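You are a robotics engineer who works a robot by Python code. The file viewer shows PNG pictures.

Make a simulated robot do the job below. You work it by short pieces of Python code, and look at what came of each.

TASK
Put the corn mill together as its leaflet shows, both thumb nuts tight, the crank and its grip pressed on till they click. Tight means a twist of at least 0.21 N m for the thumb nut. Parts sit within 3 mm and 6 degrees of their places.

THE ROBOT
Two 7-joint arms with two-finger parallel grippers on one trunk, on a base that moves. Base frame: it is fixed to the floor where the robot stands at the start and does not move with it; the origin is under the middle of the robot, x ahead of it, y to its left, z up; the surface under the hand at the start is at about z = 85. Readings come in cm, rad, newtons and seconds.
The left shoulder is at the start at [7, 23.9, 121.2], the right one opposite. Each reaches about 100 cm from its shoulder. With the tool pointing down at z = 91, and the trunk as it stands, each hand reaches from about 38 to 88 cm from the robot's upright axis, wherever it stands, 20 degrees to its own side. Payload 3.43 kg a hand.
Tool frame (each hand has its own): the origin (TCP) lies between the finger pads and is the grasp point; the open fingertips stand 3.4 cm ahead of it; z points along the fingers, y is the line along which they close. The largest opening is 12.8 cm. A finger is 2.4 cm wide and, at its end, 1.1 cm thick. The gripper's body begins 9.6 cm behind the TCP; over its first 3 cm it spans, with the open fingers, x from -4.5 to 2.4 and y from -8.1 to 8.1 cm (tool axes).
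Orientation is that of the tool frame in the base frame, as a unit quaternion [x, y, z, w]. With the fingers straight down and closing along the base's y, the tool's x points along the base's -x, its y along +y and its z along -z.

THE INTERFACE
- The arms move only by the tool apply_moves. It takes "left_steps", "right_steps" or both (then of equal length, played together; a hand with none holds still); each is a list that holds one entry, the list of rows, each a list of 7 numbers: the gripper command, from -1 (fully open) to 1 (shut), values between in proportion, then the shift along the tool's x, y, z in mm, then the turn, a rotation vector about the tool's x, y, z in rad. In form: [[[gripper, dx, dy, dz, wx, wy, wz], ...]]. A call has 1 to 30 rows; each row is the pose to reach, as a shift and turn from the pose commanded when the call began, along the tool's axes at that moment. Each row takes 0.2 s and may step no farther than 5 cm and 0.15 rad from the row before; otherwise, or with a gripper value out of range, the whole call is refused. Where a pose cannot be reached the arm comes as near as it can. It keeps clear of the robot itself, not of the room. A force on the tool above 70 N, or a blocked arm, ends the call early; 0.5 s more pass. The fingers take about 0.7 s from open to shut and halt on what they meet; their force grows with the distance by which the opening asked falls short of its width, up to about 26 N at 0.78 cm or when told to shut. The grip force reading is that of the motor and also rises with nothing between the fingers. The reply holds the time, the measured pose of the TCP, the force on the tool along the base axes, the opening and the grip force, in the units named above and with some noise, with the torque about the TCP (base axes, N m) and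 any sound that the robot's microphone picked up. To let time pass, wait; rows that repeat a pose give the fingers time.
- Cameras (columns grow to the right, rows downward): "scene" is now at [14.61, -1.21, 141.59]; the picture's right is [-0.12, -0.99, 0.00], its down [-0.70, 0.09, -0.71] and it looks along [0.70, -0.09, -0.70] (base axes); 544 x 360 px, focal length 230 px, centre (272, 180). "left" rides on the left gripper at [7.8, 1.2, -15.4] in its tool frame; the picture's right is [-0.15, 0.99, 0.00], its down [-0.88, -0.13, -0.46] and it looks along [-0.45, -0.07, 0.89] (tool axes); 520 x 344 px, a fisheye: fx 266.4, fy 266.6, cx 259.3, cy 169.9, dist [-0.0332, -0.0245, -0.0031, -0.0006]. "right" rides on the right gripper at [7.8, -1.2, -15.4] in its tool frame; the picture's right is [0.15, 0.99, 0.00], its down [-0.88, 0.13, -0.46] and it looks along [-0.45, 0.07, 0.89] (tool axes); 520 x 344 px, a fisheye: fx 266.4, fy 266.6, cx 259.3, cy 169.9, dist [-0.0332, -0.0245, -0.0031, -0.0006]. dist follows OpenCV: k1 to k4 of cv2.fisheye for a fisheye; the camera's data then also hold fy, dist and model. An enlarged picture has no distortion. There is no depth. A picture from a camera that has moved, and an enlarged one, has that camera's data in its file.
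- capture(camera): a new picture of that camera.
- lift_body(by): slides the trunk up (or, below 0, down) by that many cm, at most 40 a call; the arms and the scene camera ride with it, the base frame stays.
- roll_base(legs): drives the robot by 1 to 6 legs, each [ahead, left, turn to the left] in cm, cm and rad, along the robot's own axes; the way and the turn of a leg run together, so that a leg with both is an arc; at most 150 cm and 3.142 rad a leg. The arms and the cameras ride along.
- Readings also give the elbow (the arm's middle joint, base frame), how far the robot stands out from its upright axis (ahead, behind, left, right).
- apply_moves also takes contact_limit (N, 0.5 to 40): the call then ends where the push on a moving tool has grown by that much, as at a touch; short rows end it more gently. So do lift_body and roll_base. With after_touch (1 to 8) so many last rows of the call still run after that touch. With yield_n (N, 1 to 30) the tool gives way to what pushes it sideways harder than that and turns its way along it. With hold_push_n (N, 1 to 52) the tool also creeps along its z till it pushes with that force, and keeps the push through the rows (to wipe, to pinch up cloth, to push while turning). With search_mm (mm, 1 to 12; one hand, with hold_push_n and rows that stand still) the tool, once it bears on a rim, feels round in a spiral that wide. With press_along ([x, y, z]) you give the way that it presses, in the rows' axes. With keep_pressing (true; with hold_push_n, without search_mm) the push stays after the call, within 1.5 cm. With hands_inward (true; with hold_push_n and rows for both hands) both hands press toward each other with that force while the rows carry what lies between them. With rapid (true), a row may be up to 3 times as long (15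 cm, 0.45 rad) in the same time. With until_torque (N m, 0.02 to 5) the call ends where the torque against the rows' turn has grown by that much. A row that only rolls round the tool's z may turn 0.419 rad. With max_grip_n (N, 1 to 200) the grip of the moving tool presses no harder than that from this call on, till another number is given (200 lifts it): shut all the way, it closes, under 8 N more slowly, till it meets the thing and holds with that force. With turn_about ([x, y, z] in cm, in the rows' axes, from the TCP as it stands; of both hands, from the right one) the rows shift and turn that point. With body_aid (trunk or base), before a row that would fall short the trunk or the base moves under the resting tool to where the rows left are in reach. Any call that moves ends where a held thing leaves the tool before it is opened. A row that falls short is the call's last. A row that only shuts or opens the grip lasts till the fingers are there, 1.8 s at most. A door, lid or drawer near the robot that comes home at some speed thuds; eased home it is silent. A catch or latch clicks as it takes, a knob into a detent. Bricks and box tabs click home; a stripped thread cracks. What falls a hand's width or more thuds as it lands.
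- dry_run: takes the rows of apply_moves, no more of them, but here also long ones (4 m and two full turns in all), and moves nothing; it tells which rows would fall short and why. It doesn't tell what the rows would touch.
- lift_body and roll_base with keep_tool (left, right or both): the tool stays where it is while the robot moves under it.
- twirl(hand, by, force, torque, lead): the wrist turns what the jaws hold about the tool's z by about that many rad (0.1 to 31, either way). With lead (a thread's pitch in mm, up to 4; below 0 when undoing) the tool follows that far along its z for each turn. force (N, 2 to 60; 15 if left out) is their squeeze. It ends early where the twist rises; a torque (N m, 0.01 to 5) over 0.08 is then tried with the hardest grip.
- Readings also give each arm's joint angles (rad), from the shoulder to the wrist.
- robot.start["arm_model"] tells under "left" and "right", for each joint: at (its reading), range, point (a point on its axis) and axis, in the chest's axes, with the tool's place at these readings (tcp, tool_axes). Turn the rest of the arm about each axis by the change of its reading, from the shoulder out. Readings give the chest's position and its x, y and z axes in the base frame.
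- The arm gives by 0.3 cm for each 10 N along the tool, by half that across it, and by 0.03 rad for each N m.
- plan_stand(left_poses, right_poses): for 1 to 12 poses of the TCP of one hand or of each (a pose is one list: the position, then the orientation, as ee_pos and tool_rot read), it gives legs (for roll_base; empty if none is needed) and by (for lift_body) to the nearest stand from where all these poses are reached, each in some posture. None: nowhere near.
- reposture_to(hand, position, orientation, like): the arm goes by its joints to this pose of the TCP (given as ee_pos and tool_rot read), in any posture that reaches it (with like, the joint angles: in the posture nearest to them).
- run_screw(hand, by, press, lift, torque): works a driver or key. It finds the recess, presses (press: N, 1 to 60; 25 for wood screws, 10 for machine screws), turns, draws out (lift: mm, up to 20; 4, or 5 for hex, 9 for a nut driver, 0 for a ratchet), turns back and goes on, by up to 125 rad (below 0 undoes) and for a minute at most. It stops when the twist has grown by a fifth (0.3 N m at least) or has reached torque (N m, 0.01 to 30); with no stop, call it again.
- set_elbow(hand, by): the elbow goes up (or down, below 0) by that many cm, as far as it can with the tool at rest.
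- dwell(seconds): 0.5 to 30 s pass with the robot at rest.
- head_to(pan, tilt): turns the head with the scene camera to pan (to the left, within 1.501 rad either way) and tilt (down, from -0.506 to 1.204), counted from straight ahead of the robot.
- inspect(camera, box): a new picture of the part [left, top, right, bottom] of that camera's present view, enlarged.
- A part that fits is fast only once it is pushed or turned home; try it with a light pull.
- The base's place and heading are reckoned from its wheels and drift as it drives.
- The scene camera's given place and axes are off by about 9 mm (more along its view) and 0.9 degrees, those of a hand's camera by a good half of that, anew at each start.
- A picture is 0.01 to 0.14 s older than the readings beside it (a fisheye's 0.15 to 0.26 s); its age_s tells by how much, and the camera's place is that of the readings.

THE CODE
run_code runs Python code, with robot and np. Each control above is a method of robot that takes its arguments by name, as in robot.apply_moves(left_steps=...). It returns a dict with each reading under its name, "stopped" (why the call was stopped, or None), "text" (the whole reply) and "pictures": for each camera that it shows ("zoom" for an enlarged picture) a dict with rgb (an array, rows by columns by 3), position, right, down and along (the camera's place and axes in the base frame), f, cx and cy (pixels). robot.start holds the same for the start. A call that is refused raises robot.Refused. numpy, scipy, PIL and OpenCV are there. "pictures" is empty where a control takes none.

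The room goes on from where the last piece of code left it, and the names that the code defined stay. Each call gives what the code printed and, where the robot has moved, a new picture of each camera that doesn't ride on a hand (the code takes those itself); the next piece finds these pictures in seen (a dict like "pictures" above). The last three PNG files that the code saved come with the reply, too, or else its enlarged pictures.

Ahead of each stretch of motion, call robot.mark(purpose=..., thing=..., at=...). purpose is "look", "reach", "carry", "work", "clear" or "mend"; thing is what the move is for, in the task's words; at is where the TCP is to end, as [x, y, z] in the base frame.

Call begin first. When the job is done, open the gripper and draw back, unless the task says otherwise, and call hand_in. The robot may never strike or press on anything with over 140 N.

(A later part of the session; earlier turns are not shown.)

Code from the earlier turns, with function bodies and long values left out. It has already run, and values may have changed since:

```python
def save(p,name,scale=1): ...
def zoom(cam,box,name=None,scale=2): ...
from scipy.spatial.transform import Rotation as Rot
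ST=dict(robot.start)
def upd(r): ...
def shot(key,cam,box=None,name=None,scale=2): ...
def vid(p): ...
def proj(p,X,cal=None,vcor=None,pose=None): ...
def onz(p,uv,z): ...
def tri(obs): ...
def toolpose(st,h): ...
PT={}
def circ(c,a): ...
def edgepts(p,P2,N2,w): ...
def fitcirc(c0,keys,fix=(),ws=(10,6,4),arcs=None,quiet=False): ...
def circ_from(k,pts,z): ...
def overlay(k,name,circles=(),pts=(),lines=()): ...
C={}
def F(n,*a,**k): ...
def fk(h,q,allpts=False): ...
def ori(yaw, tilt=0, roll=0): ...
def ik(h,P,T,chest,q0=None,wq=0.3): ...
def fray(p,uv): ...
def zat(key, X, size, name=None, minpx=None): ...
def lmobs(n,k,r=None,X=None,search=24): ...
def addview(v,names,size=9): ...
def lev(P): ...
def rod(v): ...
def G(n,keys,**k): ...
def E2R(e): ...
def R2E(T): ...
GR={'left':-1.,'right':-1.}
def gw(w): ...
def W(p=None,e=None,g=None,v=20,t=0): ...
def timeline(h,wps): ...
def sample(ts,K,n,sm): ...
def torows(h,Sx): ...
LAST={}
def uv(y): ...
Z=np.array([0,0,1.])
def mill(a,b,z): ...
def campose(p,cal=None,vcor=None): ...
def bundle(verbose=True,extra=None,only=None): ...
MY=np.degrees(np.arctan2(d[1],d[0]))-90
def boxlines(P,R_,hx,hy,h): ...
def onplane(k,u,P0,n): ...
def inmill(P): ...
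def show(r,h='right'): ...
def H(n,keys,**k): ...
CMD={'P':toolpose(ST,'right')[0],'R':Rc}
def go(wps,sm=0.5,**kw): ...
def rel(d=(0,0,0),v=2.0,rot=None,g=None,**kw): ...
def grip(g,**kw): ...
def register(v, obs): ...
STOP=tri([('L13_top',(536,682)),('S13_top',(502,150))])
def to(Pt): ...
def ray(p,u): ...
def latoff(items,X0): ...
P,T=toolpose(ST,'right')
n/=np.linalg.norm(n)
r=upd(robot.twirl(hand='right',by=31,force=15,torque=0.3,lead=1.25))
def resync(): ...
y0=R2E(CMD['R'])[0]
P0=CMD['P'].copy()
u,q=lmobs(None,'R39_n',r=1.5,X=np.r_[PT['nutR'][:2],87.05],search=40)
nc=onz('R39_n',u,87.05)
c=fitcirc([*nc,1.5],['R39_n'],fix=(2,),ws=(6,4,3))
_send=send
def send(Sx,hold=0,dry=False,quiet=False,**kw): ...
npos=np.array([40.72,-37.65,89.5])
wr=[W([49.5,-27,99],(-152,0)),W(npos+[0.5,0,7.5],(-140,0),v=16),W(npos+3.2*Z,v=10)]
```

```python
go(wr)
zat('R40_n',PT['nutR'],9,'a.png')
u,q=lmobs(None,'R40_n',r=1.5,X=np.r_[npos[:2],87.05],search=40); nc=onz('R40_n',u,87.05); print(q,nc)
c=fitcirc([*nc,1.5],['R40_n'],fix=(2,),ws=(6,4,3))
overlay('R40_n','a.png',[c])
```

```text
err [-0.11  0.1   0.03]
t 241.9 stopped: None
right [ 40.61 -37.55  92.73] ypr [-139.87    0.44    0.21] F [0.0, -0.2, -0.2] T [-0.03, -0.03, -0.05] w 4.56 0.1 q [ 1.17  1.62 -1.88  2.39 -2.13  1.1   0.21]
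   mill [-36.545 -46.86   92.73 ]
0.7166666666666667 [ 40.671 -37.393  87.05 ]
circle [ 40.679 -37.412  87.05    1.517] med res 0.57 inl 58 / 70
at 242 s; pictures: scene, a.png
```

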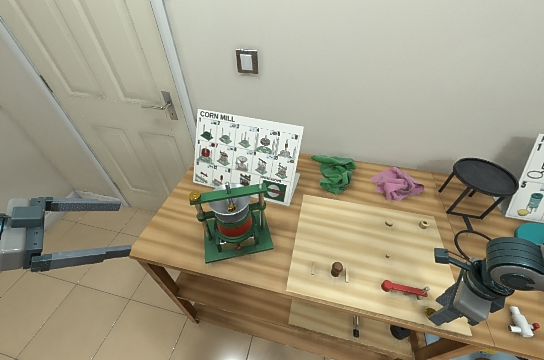

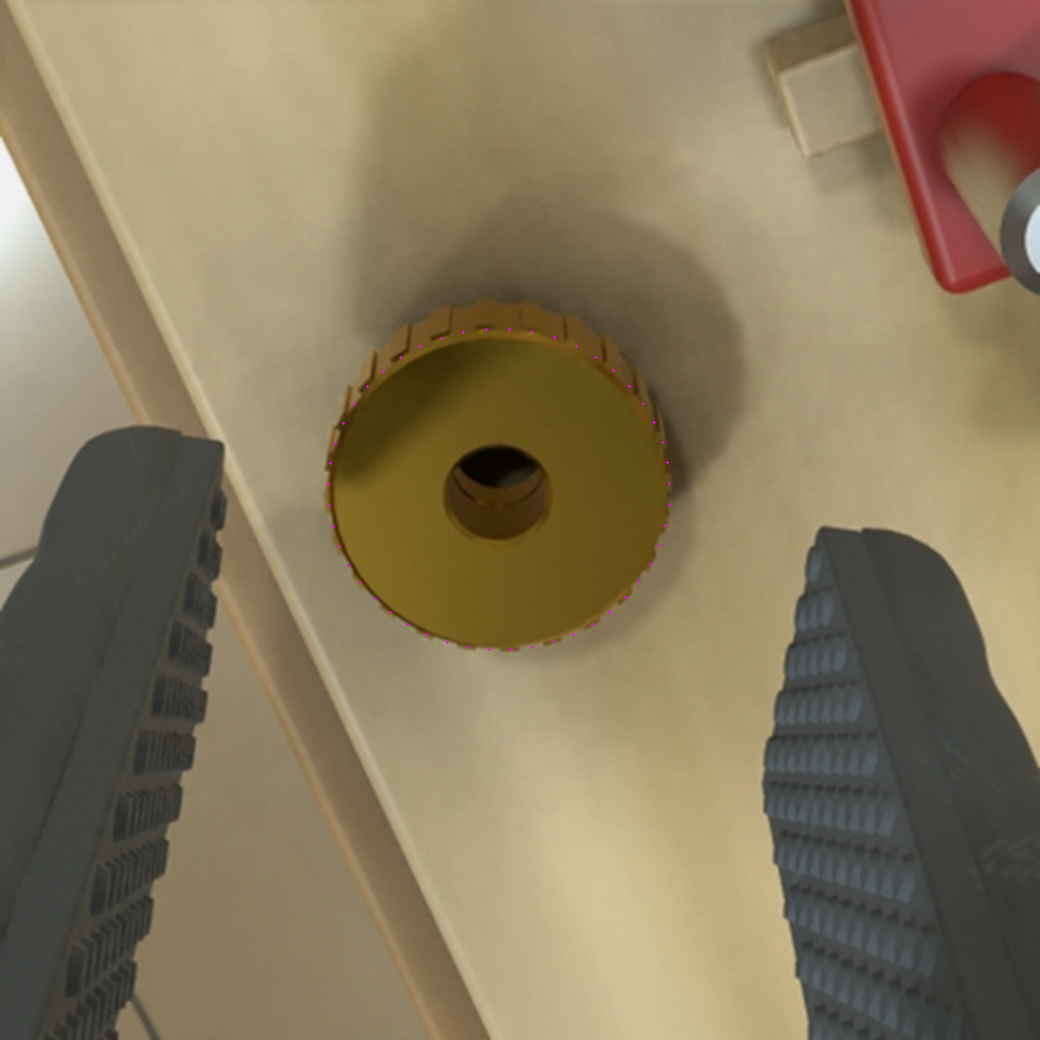

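```python
def blend(f):
    T=toolpose(ST,'right')[1]; CMD['R']=CMD['R']@rod(f*Rot.from_matrix(CMD['R'].T@T).as_rotvec())
blend(0.6)
nc=onz('R40_n',(498,492),87.05); print(nc)
go([W(to([nc[0],nc[1],89.55]),(-140,0),v=5)],sm=0.3); blend(0.3)
r=grip(1.0); Pg,Tg=toolpose(ST,'right')
hn=Pg[2]-85.72
if 2.7<r['right_gripper_width']<3.3:
    Pt=PT['postR']+(0.5+hn)*Z
    robot.mark(purpose='carry',thing='second thumb nut',at=list(map(float,Pt-1.2*Z)))
    wr=[W(CMD['P']+7.5*Z,v=12),W([54,-28,105],(-90,0)),W(Pt+2.2*Z+[-0.7,-0.9,0],(MY,0)),W(Pt,v=5)]
    go(wr); blend(0.3)
    zat('R41_n',PT['postR']+2*Z,7,'a.png',minpx=35); zat('L41_n',PT['postR']+1*Z,8,'b.png',minpx=35); zat('S41_n',PT['postR'],8,'c.png')
```

```text
[ 40.687 -37.378  87.05 ]
   err [-0.013 -0.122  0.118]
t 243.2 stopped: None
right [ 40.74 -37.56  89.65] ypr [-139.87   -0.15   -0.07] F [-0.2, -0.3, 0.5] T [-0.04, -0.01, 0.0] w 4.56 0.0 q [ 1.12  1.57 -1.92  2.34 -2.2   1.03  0.26]
   mill [-36.417 -46.883  89.65 ]
t 243.7 stopped: None
right [ 40.9  -37.48  89.59] ypr [-139.87   -0.15   -0.07] F [0.6, -0.3, 0.3] T [-0.02, 0.02, -0.01] w 2.94 26.2 q [ 1.12  1.57 -1.92  2.34 -2.2   1.03  0.26]
{'right_mean force': [-0.23, 0.26, -0.59]}
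   mill [-36.25  -46.821  89.59 ]
   err [ 0.08   0.143 -0.047]
t 250.0 stopped: None
right [ 73.02   4.09 112.71] ypr [ 5.96 -0.11  0.12] F [0.3, 0.6, -0.2] T [-0.01, 0.0, 0.04] w 2.94 25.9 q [ 1.63  0.36 -1.61  1.68 -1.52  1.54 -1.92]
   mill [  0.089  -8.884 112.71 ]
at 250 s; pictures: scene, a.png, b.png, c.png
```

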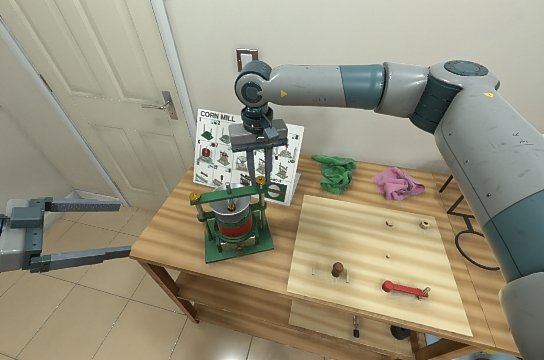

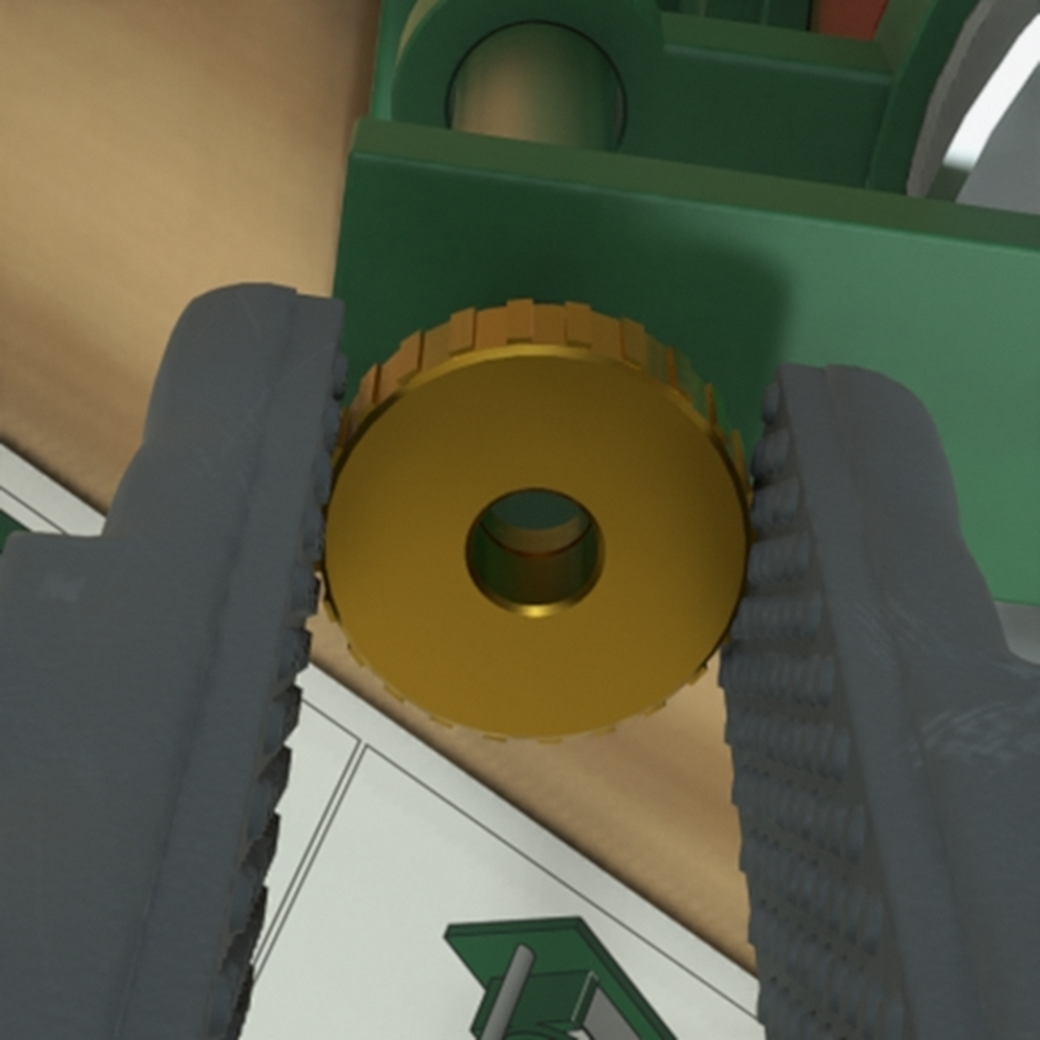

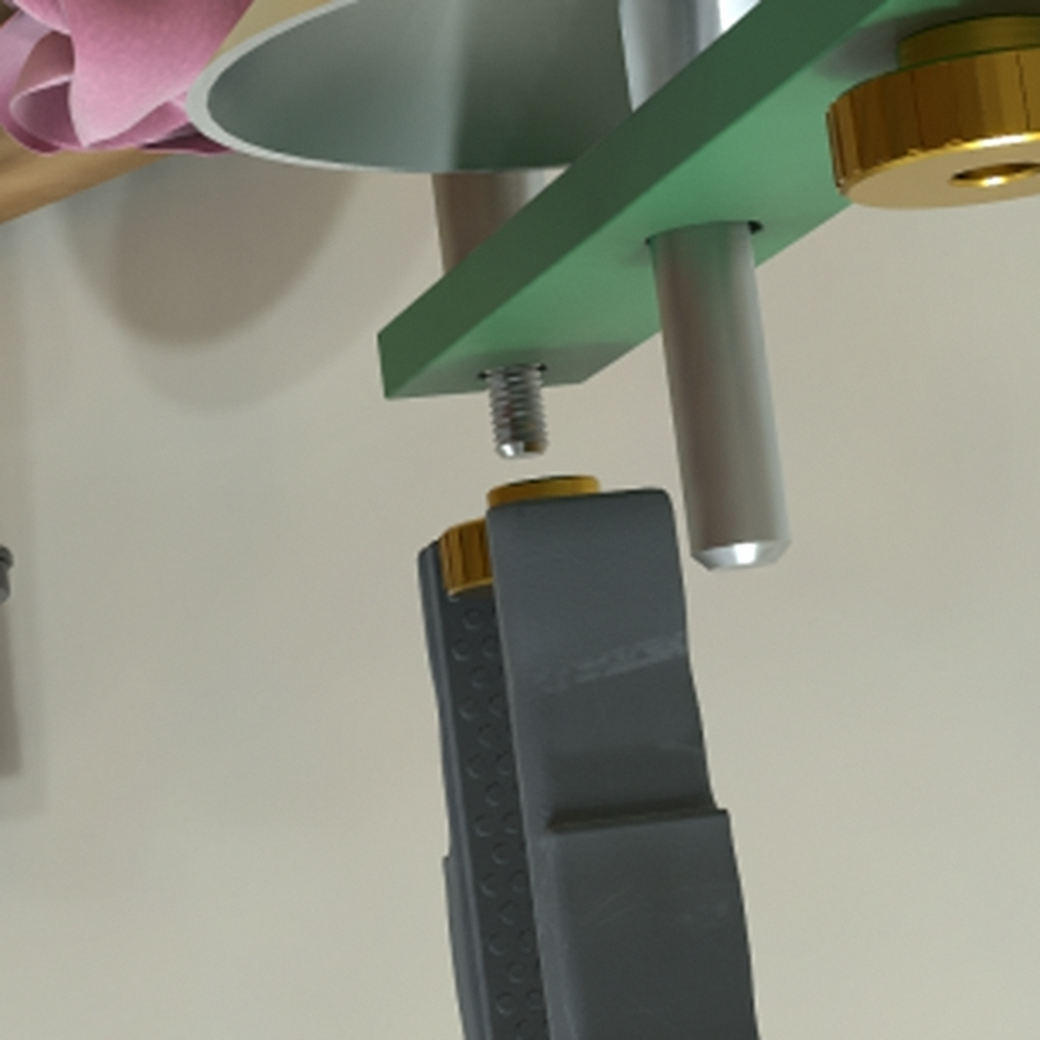

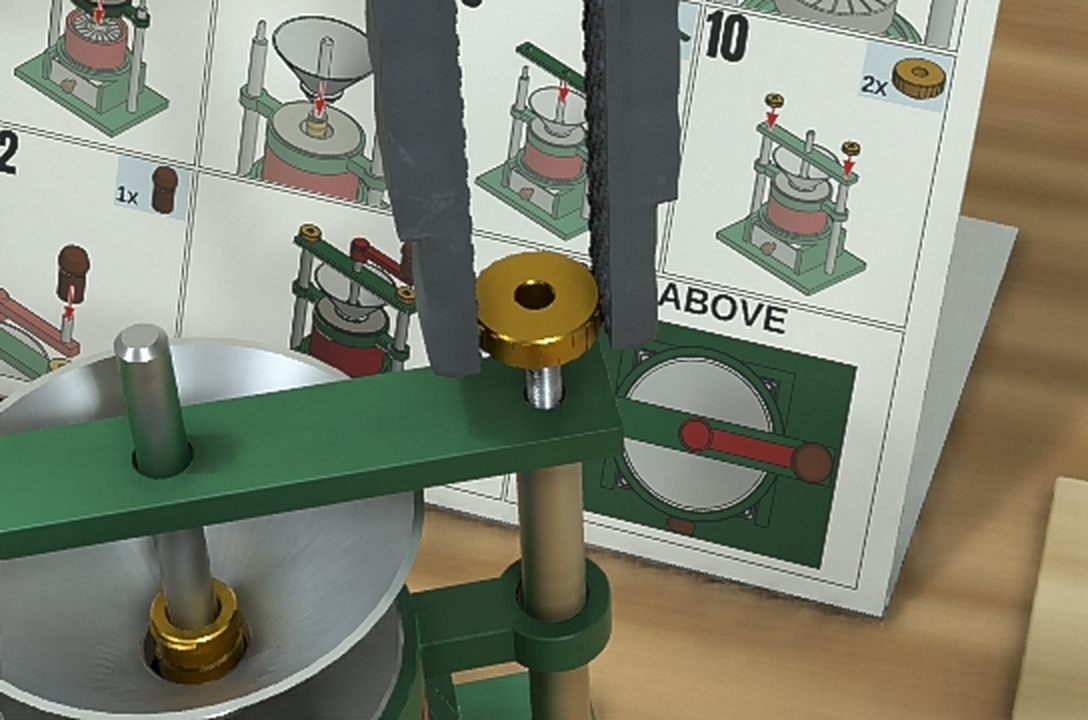

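```python
d=-latoff([('L41_n',(522.5,455),(543,485)),('S41_n',(544.5,390),(535.5,294))],PT['postR']); print(d)
assert np.linalg.norm(d)<0.4
P0=CMD['P'].copy(); z0=ST['right_ee_pos'][2]
r=go([W(P0+d-0.1*Z,v=0.8),W(P0+d-1.6*Z,v=0.8)],sm=0.2,contact_limit=4); print('sank',z0-r['right_ee_pos'][2])
zat('L42_n',PT['postR']+1*Z,8,'a.png',minpx=35); zat('R42_n',PT['postR']+1*Z,7,'b.png',minpx=35);
```

```text
L41_n lat 0.233 dz 0.46
   S41_n lat 0.095 dz 3.20
[-0.218 -0.084 -0.   ]
t 252.9 stopped: stopped in row 12 (right hand): the force on the tool changed by as much as was asked; the commanded pose now lies on the row's line, as far along as the tool got
right [ 72.97   3.95 111.49] ypr [5.96 0.01 0.23] F [-0.7, 2.5, 0.0] T [0.1, -0.01, 0.01] w 2.94 25.4 q [ 1.61  0.37 -1.62  1.69 -1.54  1.53 -1.92]
   mill [  0.025  -9.018 111.49 ]
sank 1.2199999999999989
at 253 s; pictures: scene, a.png, b.png
```

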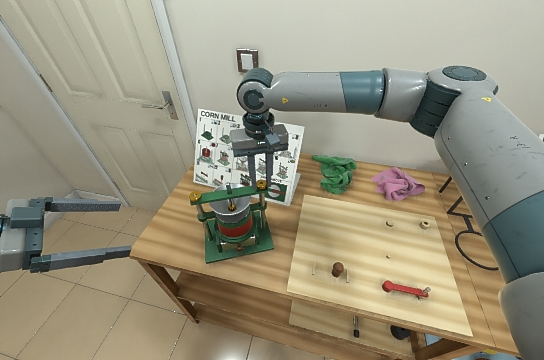

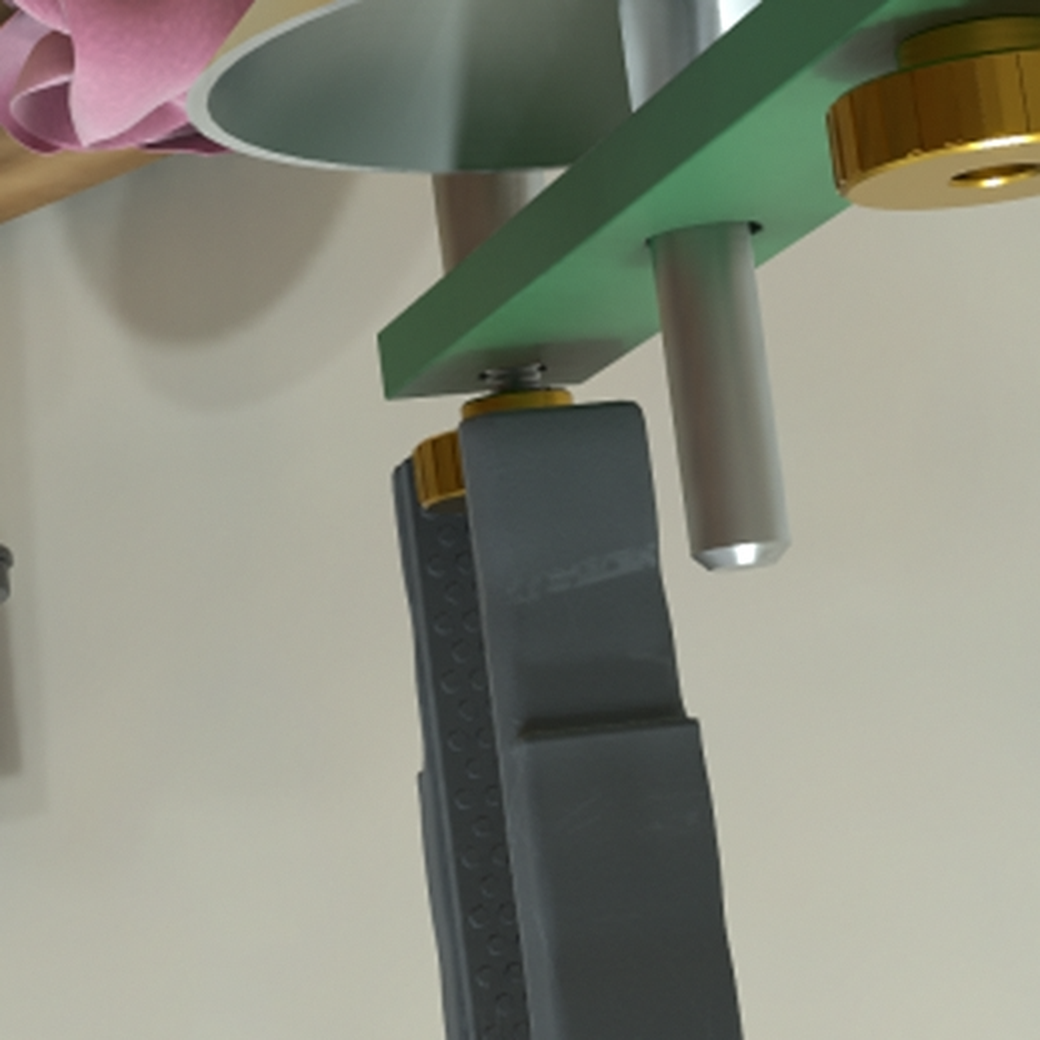

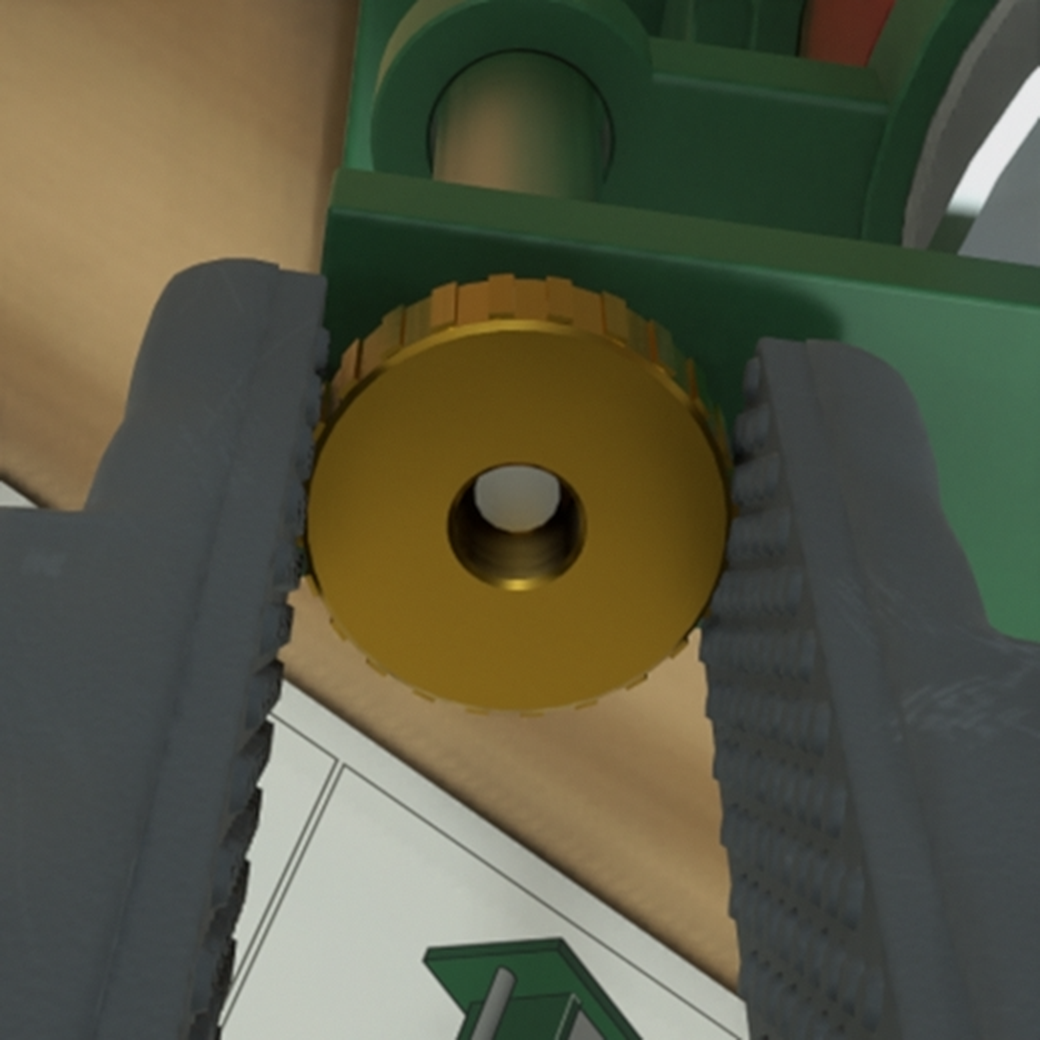

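```python
P,T=toolpose(ST,'right')
robot.mark(purpose='work',thing='second thumb nut',at=list(map(float,P-0.5*Z)))
r=upd(robot.twirl(hand='right',by=31,force=15,torque=0.3,lead=1.25)); show(r)
zat('L43_n',PT['postR']+1*Z,8,'a.png',minpx=35); zat('R43_n',PT['postR']+1*Z,7,'b.png',minpx=35); zat('S43_c',[47.5,-33.7,88],10,'c.png');
```

```text
t 299.1 stopped: the twist at the wrist rose to the torque asked for
right [ 73.09   4.12 111.1 ] ypr [143.64   0.29   0.22] F [0.2, -0.1, -0.5] T [-0.01, -0.02, -0.02] w 4.57 0.0 q [ 1.45  0.35 -1.4   1.67 -1.66  1.72  1.94]
{'right_mean force': [0.48, -0.05, 0.02], 'fingers rolled': 19.548, 'strokes': 8}
at 299 s; pictures: scene, a.png, b.png, c.png
```

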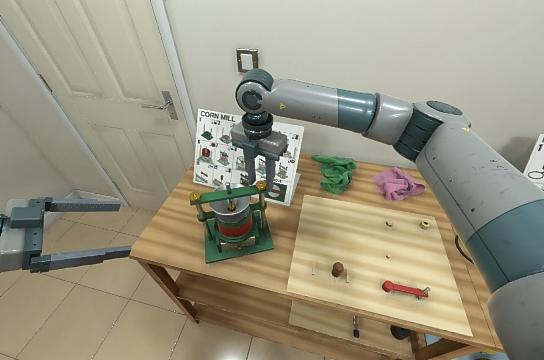

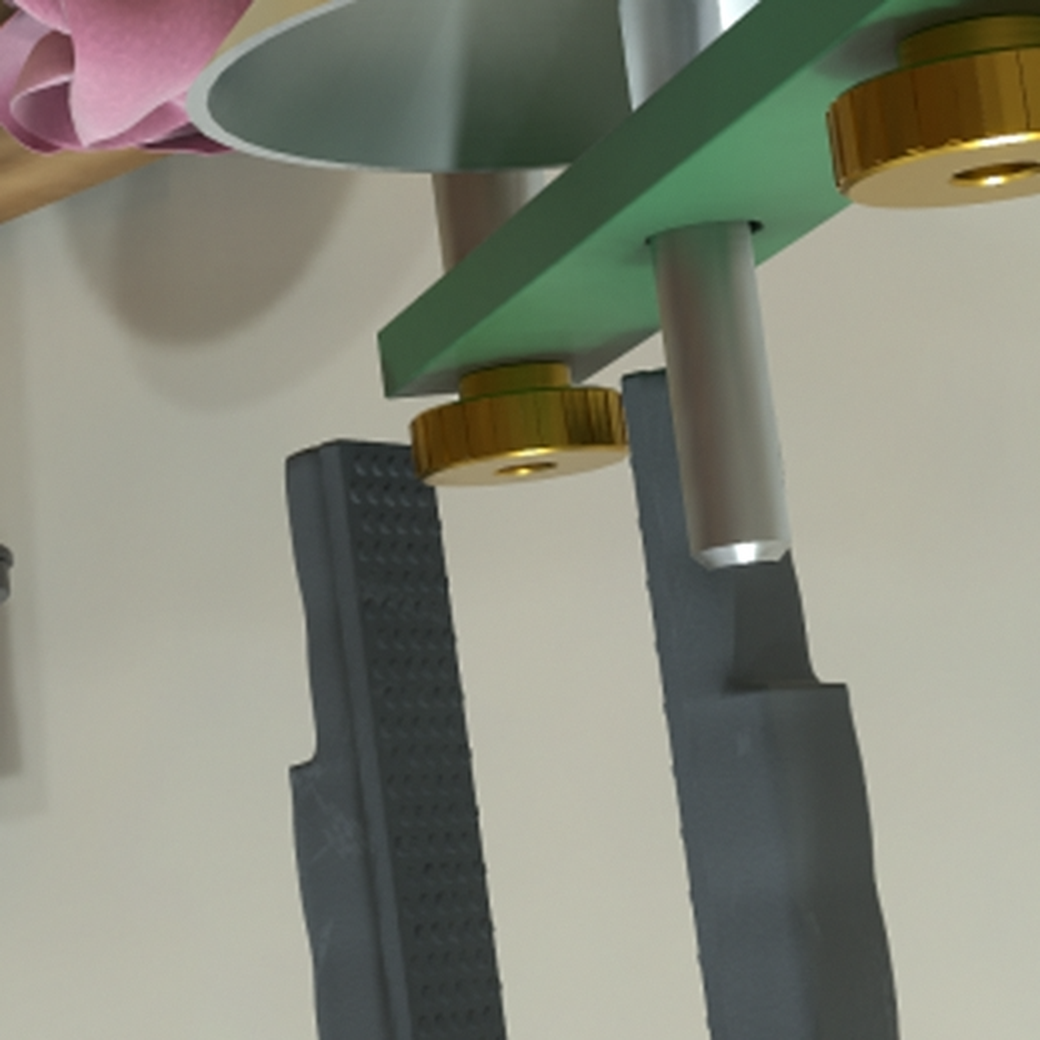

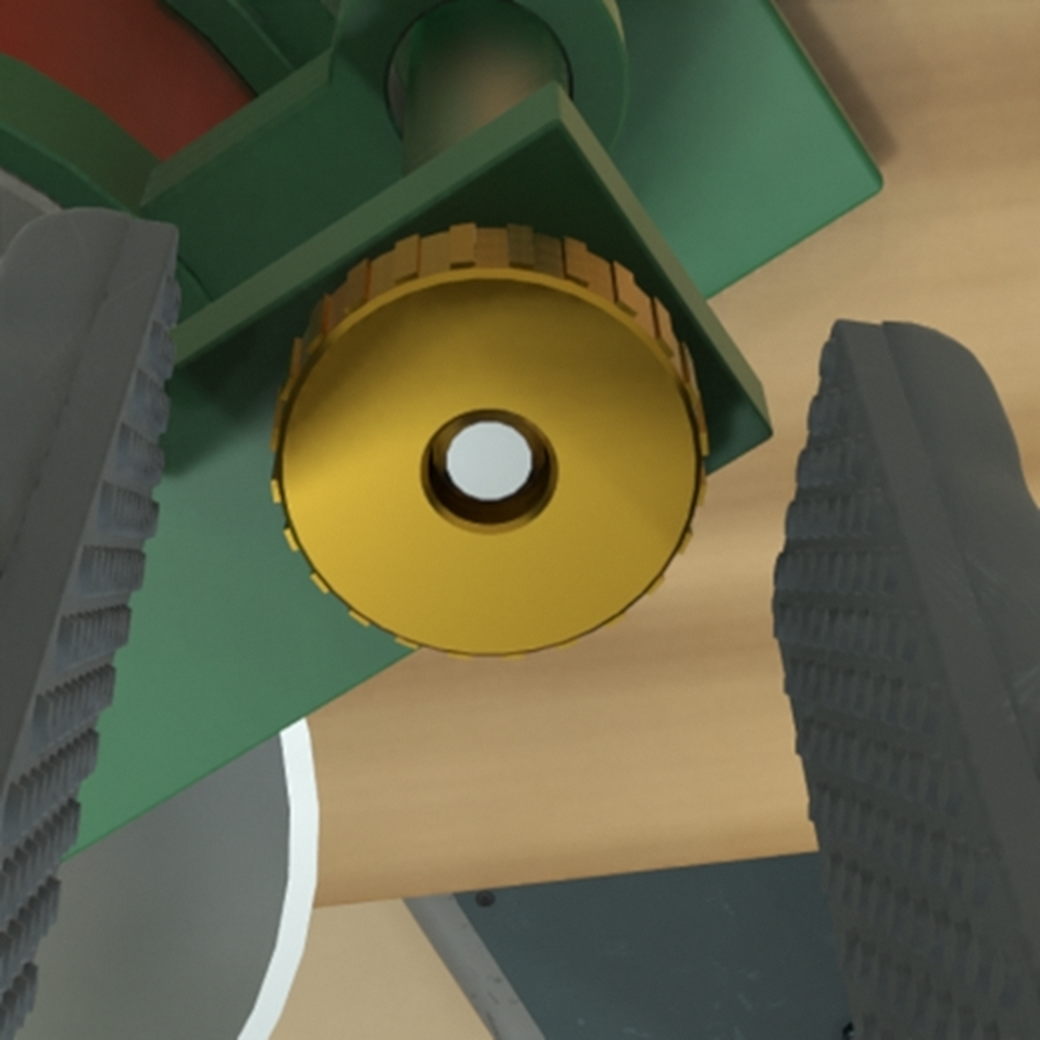

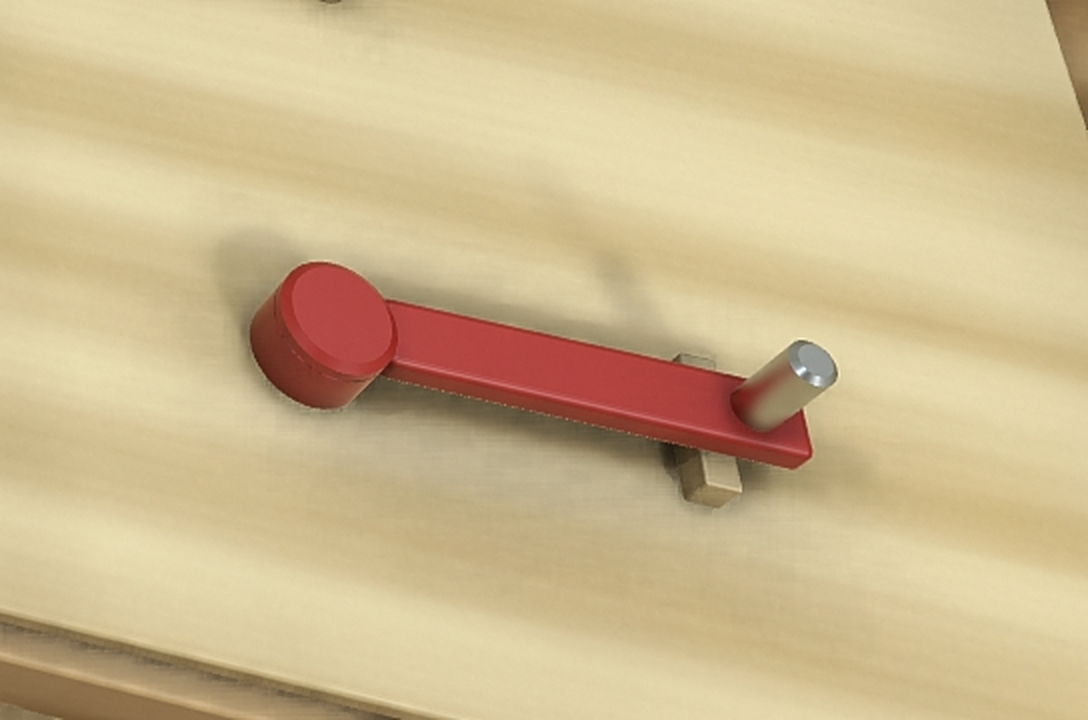

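```python
resync(); y0=R2E(CMD['R'])[0]; CMD['R']=E2R([y0,0.1,0.1])
ch=F('crH',C['crH']+[.06,.15,.12,0],['S0_crank','R0_crank','L0_board','S2_crank','R2_crank'],ws=(5,3))
d=PT['crP']-PT['crH']; cy=np.degrees(np.arctan2(d[1],d[0])); cp=np.r_[ch[:2],89.65]; print(cy,np.linalg.norm(d[:2]))
robot.mark(purpose='reach',thing='crank',at=list(map(float,cp)))
P0=CMD['P'].copy()
wr=[W(P0+4.5*Z,v=9),W([69,-5,115],(y0+18,0)),W(cp+8*Z+[0.7,0.3,0],(cy+360,0)),W(cp+3.2*Z,v=10)]
go(wr); blend(0.4)
zat('R44_c',ch[:3]+3.5*uv(cy),14,'a.png')
u,q=lmobs(None,'R44_c',r=1.1,X=ch[:3],search=30); hc=onz('R44_c',u,ch[2]); print(q,hc)
u,q=lmobs(None,'R44_c',r=0.35,X=PT['crP'],search=24); pc=onz('R44_c',u,PT['crP'][2]); print(q,pc,np.degrees(np.arctan2(*(pc-hc)[1::-1])))
overlay('R44_c','a.png',[[*hc,1.1],[*pc,.35]])
```

```text
crH circle [ 48.978 -29.458  88.176   1.106] med res 0.47 inl 318 / 349
-109.95841696814972 9.091016317139557
   err [ 0.032 -0.172  0.06 ]
t 304.5 stopped: None
right [ 49.01 -29.63  92.91] ypr [-109.63   -0.13   -0.19] F [0.7, 0.1, -0.1] T [0.01, 0.01, 0.03] w 4.57 0.1 q [ 1.05  1.32 -1.62  2.34 -2.06  1.27 -0.13]
   mill [-27.354 -39.873  92.91 ]
0.4 [ 48.981 -29.231  88.176]
0.7833333333333333 [ 45.941 -37.852  90.813] -109.42533301016056
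at 305 s; pictures: scene, a.png
```

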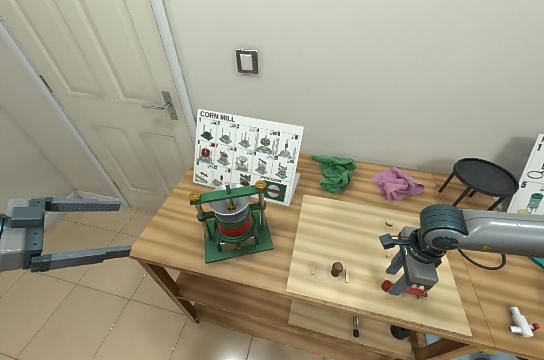

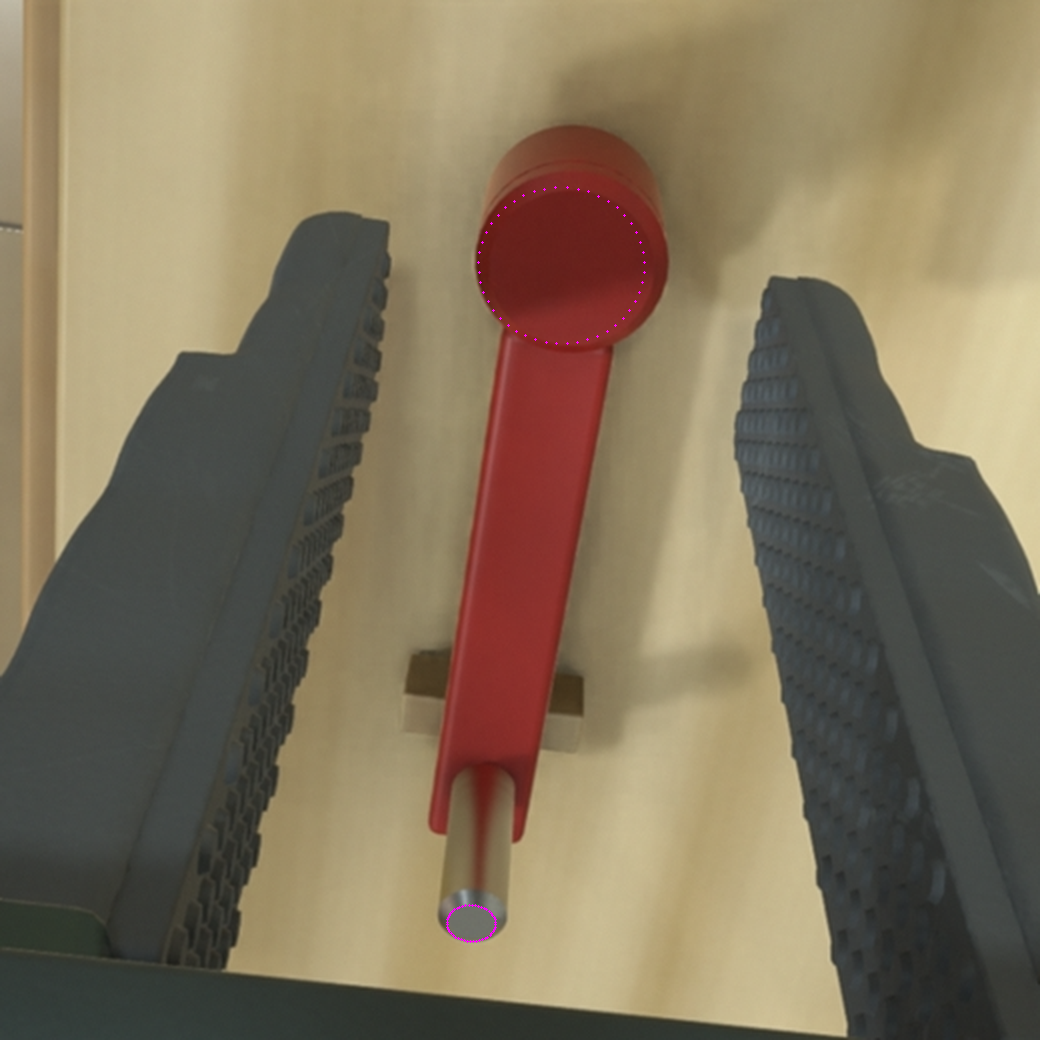

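```python
hc=onz('R44_c',(572,261),88.0); cy2=np.degrees(np.arctan2(*(pc-hc)[1::-1])); print(hc,cy2)
go([W(to([hc[0],hc[1],89.65]),(cy,0),v=5)],sm=0.3); blend(0.3)
r=grip(1.0); Pg,Tg=toolpose(ST,'right')
hn=Pg[2]-85.72
if 2.3<r['right_gripper_width']<2.8:
    y2=MY-90+(R2E(Tg)[0]-cy2); Pt=STOP+(0.55+hn)*Z; print(y2)
    robot.mark(purpose='carry',thing='crank',at=list(map(float,Pt-2*Z)))
    wr=[W(CMD['P']+6*Z,v=12),W(Pt-7*uv(MY)-14*uv(MY+90)+0.3*Z,(y2-4,0)),W(Pt+1.5*Z-0.6*uv(MY+90),(y2,0),v=18),W(Pt,v=5)]
    go(wr); blend(0.3)
    zat('R45_c',STOP+3*Z-3.5*uv(MY+90),14,'a.png'); zat('L45_c',STOP+1*Z-2*uv(MY+90),8,'b.png',minpx=35); zat('S45_c',STOP-3*uv(MY+90),8,'c.png')
```

```text
[ 49.115 -29.224  88.   ] -110.19470537042612
   err [-0.015 -0.07   0.166]
t 305.9 stopped: None
right [ 49.08 -29.19  89.78] ypr [-109.63   -0.04   -0.25] F [0.4, -0.1, 0.0] T [0.0, 0.0, 0.03] w 4.57 0.0 q [ 0.99  1.28 -1.64  2.29 -2.12  1.23 -0.12]
   mill [-27.238 -39.443  89.78 ]
t 306.9 stopped: None
right [ 49.11 -29.18  89.8 ] ypr [-109.7    -0.03    0.16] F [-0.3, -0.1, 0.9] T [-0.02, 0.0, 0.0] w 2.52 26.0 q [ 0.99  1.28 -1.64  2.29 -2.13  1.23 -0.11]
{'right_mean force': [-0.22, -0.14, 0.33]}
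   mill [-27.207 -39.436  89.8  ]
-83.42707835824417
   err [ 0.039 -0.155 -0.106]
t 312.2 stopped: None
right [ 71.99  12.73 115.72] ypr [-83.51  -0.     0.  ] F [-0.2, 0.1, -0.9] T [0.04, -0.01, -0.02] w 2.52 25.7 q [ 1.57  0.17 -1.44  1.57 -1.57  1.7  -0.28]
   mill [ -0.02   -0.183 115.72 ]
at 312 s; pictures: scene, a.png, b.png, c.png
```

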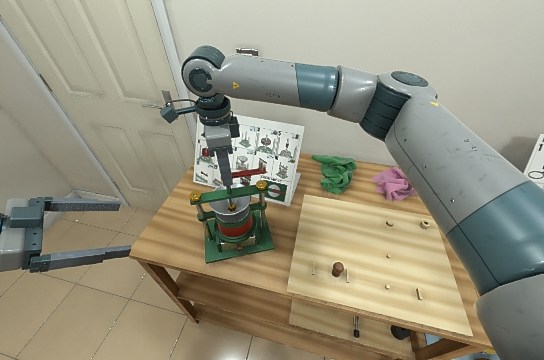

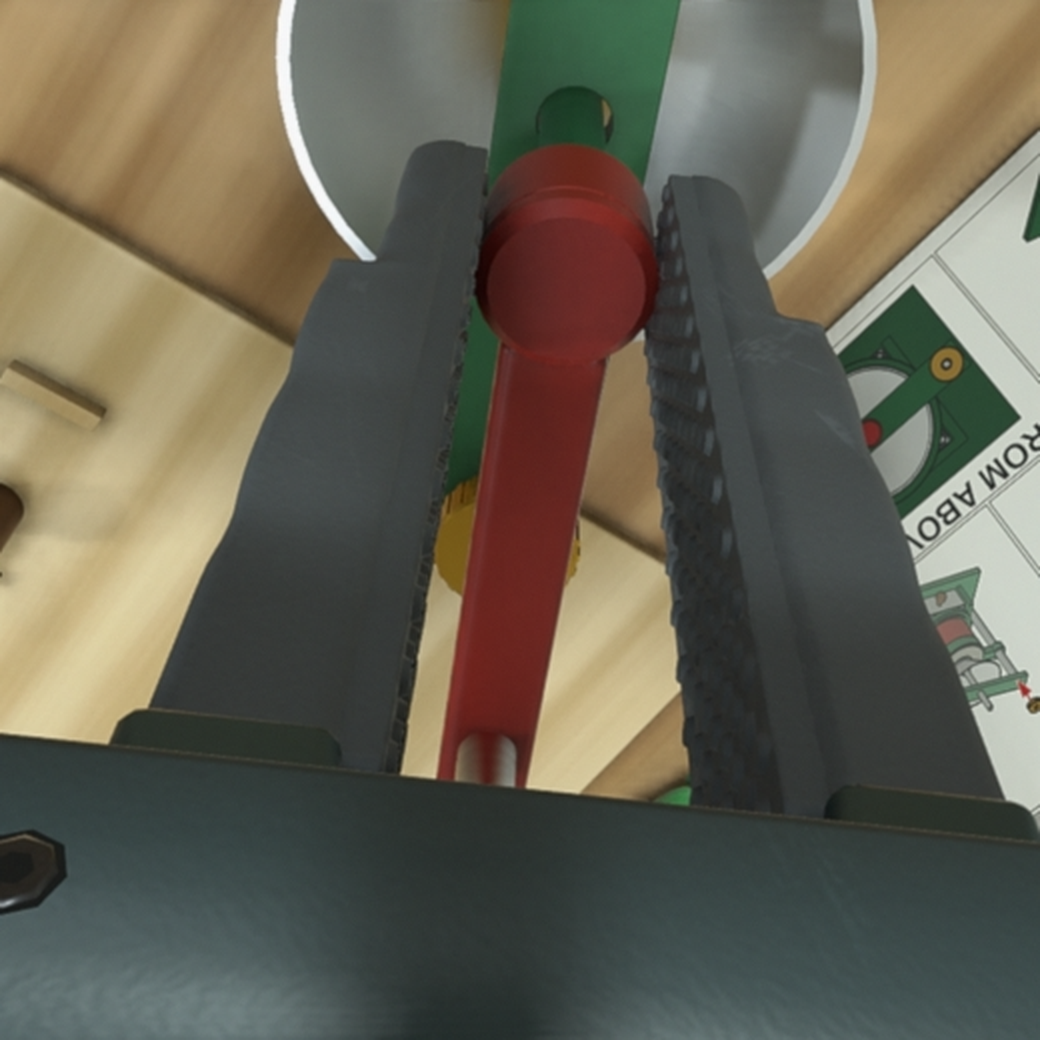

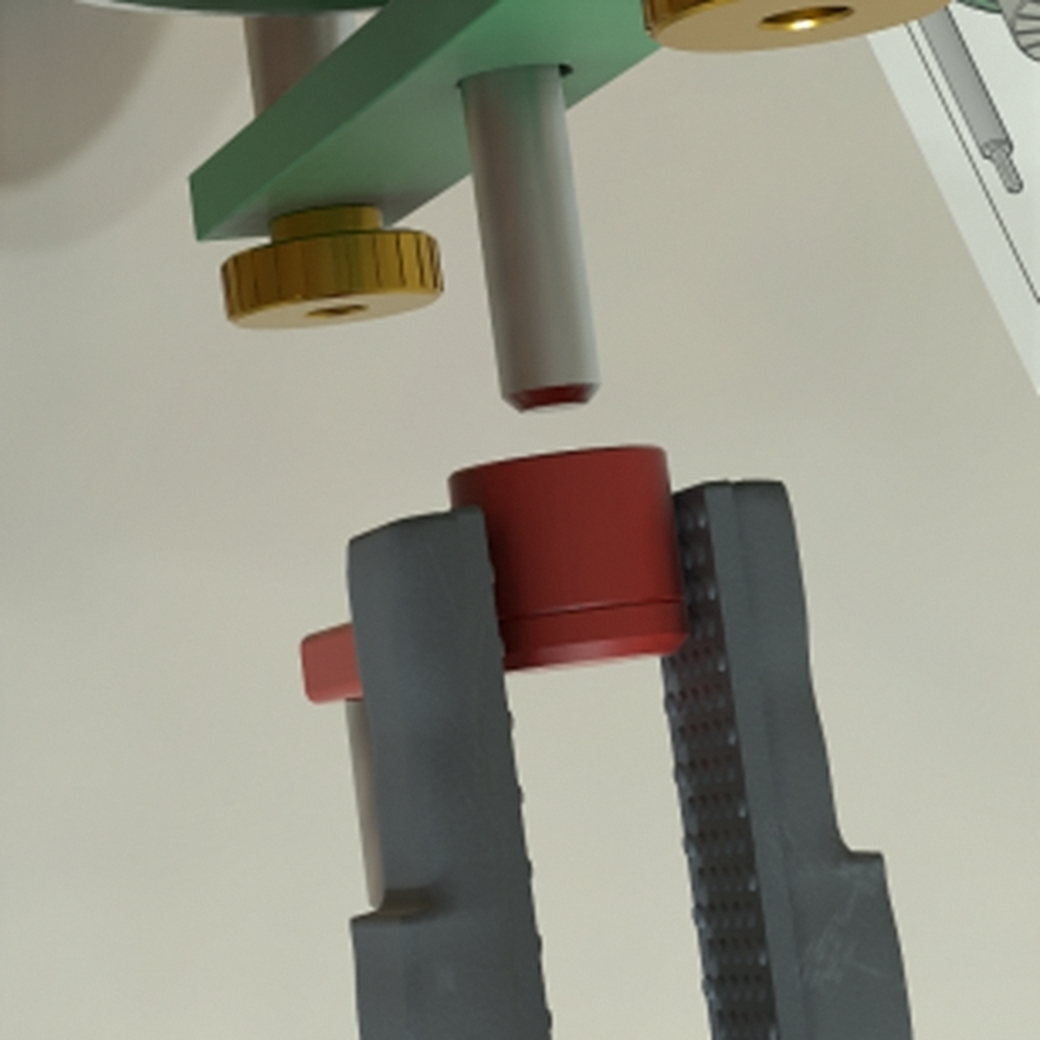

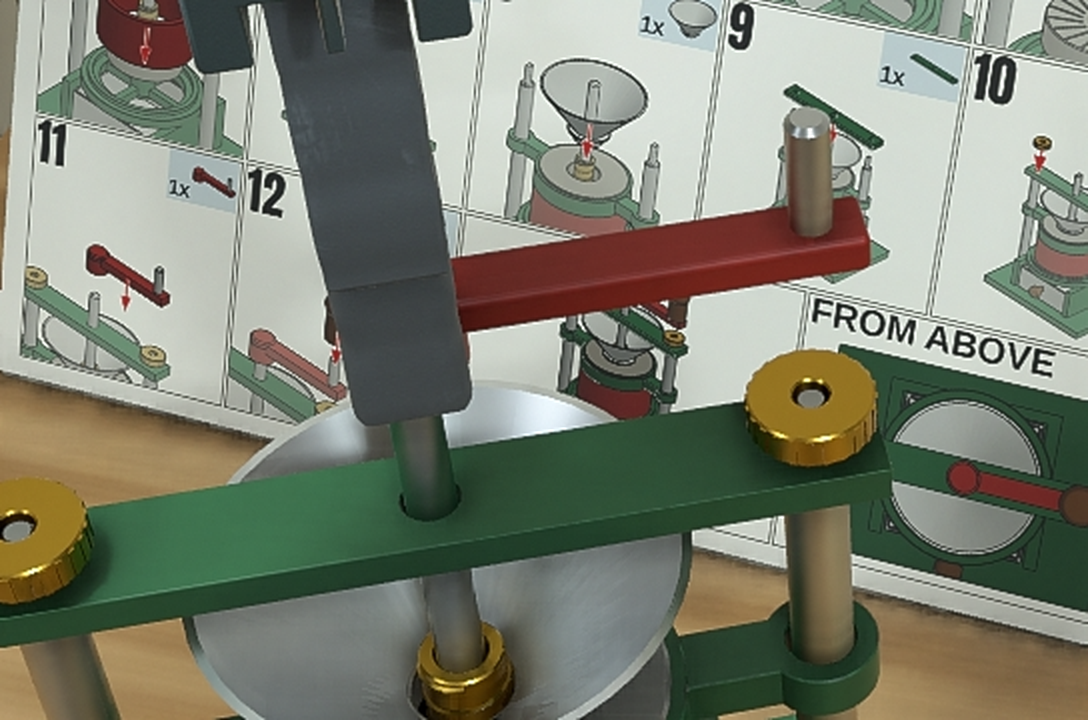

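```python
d1=latoff([('L45_c',(552,405),(556,463)),('S45_c',(420,430),(469,350),1.3)],STOP)
latoff([('S45_c',(811,398),(806,120))],PT['postR'])
hh=onz('R45_c',(566,288),STOP[2]+0.68+2.45); hb=onz('R45_c',(574,122),107.18); print('R',hh-hb,'LS',d1)
```

```text
L45_c lat -0.044 dz 0.69
   S45_c lat -0.072 dz 2.18
   S45_c lat -0.181 dz 8.44
R [-0.111 -0.023  7.146] LS [-0.014 -0.075  0.   ]
at 312 s; pictures: none, as the robot has not moved
```

```python
d=np.array([0.04,0.08,0]); P0=CMD['P'].copy(); z0=ST['right_ee_pos'][2]
r=go([W(P0+d-0.3*Z,v=1.0),W(P0+d-2.9*Z,v=1.2)],sm=0.2,contact_limit=5); print('sank',z0-r['right_ee_pos'][2])
zat('L46_c',STOP+1*Z-2*uv(MY+90),8,'a.png',minpx=35);
```

```text
t 315.4 stopped: stopped in row 14 (right hand): the force on the tool changed by as much as was asked; the commanded pose now lies on the row's line, as far along as the tool got
right [ 72.04  12.79 113.25] ypr [-83.51  -0.     0.  ] F [0.1, 0.6, -2.5] T [0.06, -0.02, 0.01] w 2.52 26.5 q [ 1.54  0.17 -1.46  1.57 -1.6   1.67 -0.29]
{'heard': 'snap'}
   mill [  0.036  -0.129 113.25 ]
sank 2.469999999999999
at 315 s; pictures: scene, a.png
```

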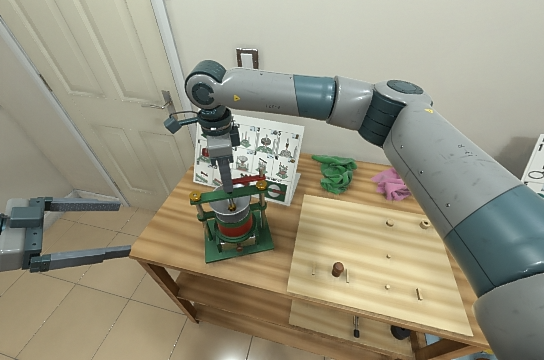

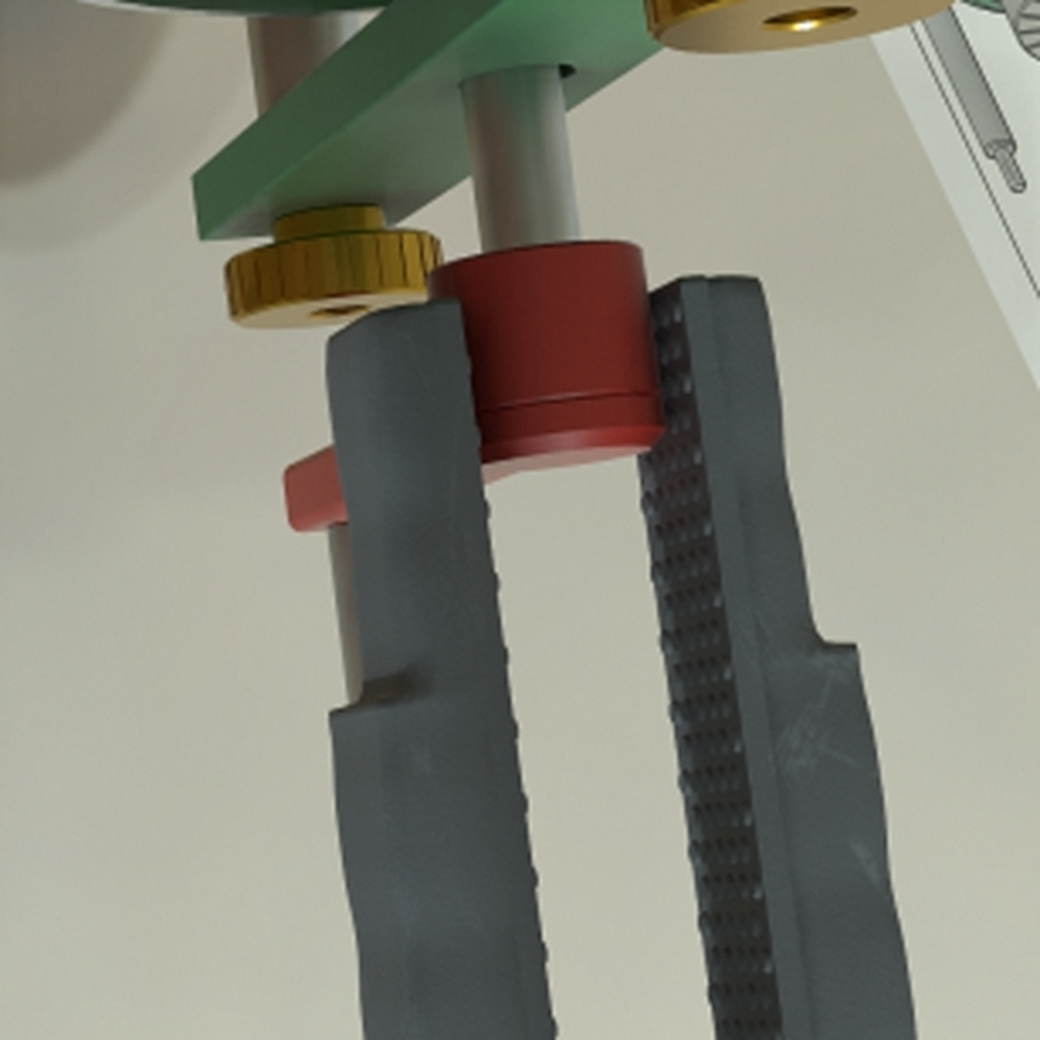

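```python
robot.mark(purpose='work',thing='crank',at=list(map(float,CMD['P'])))
Pc=CMD['P'].copy()
r=rel([0,0,-0.45],v=0.6,hold=2,quiet=True); CMD['P']=Pc-0.45*Z
zat('L47_c',STOP+1*Z-2*uv(MY+90),8,'a.png',minpx=35)
r=rel([0,0,0.58],v=0.8,hold=2,quiet=True); CMD['P']=Pc+0.13*Z
zat('L48_c',STOP+1*Z-2*uv(MY+90),8,'b.png',minpx=35);
```

```text
t 316.7 stopped: None
right [ 72.01  12.74 113.25] ypr [-83.51  -0.08   0.09] F [0.4, 0.6, 7.3] T [0.08, 0.04, -0.01] w 2.52 26.1 q [ 1.54  0.17 -1.46  1.57 -1.6   1.67 -0.29]
{'right_mean force': [0.08, 0.75, 6.17]}
   mill [  0.001  -0.175 113.25 ]
t 318.0 stopped: None
right [ 72.18  12.78 113.25] ypr [-83.51  -0.09  -0.08] F [-0.8, 0.4, -5.7] T [0.11, 0.02, -0.01] w 2.52 26.4 q [ 1.54  0.17 -1.46  1.57 -1.6   1.67 -0.29]
{'right_mean force': [-0.19, 1.05, -4.9]}
   mill [  0.174  -0.154 113.25 ]
at 318 s; pictures: scene, a.png, b.png
```

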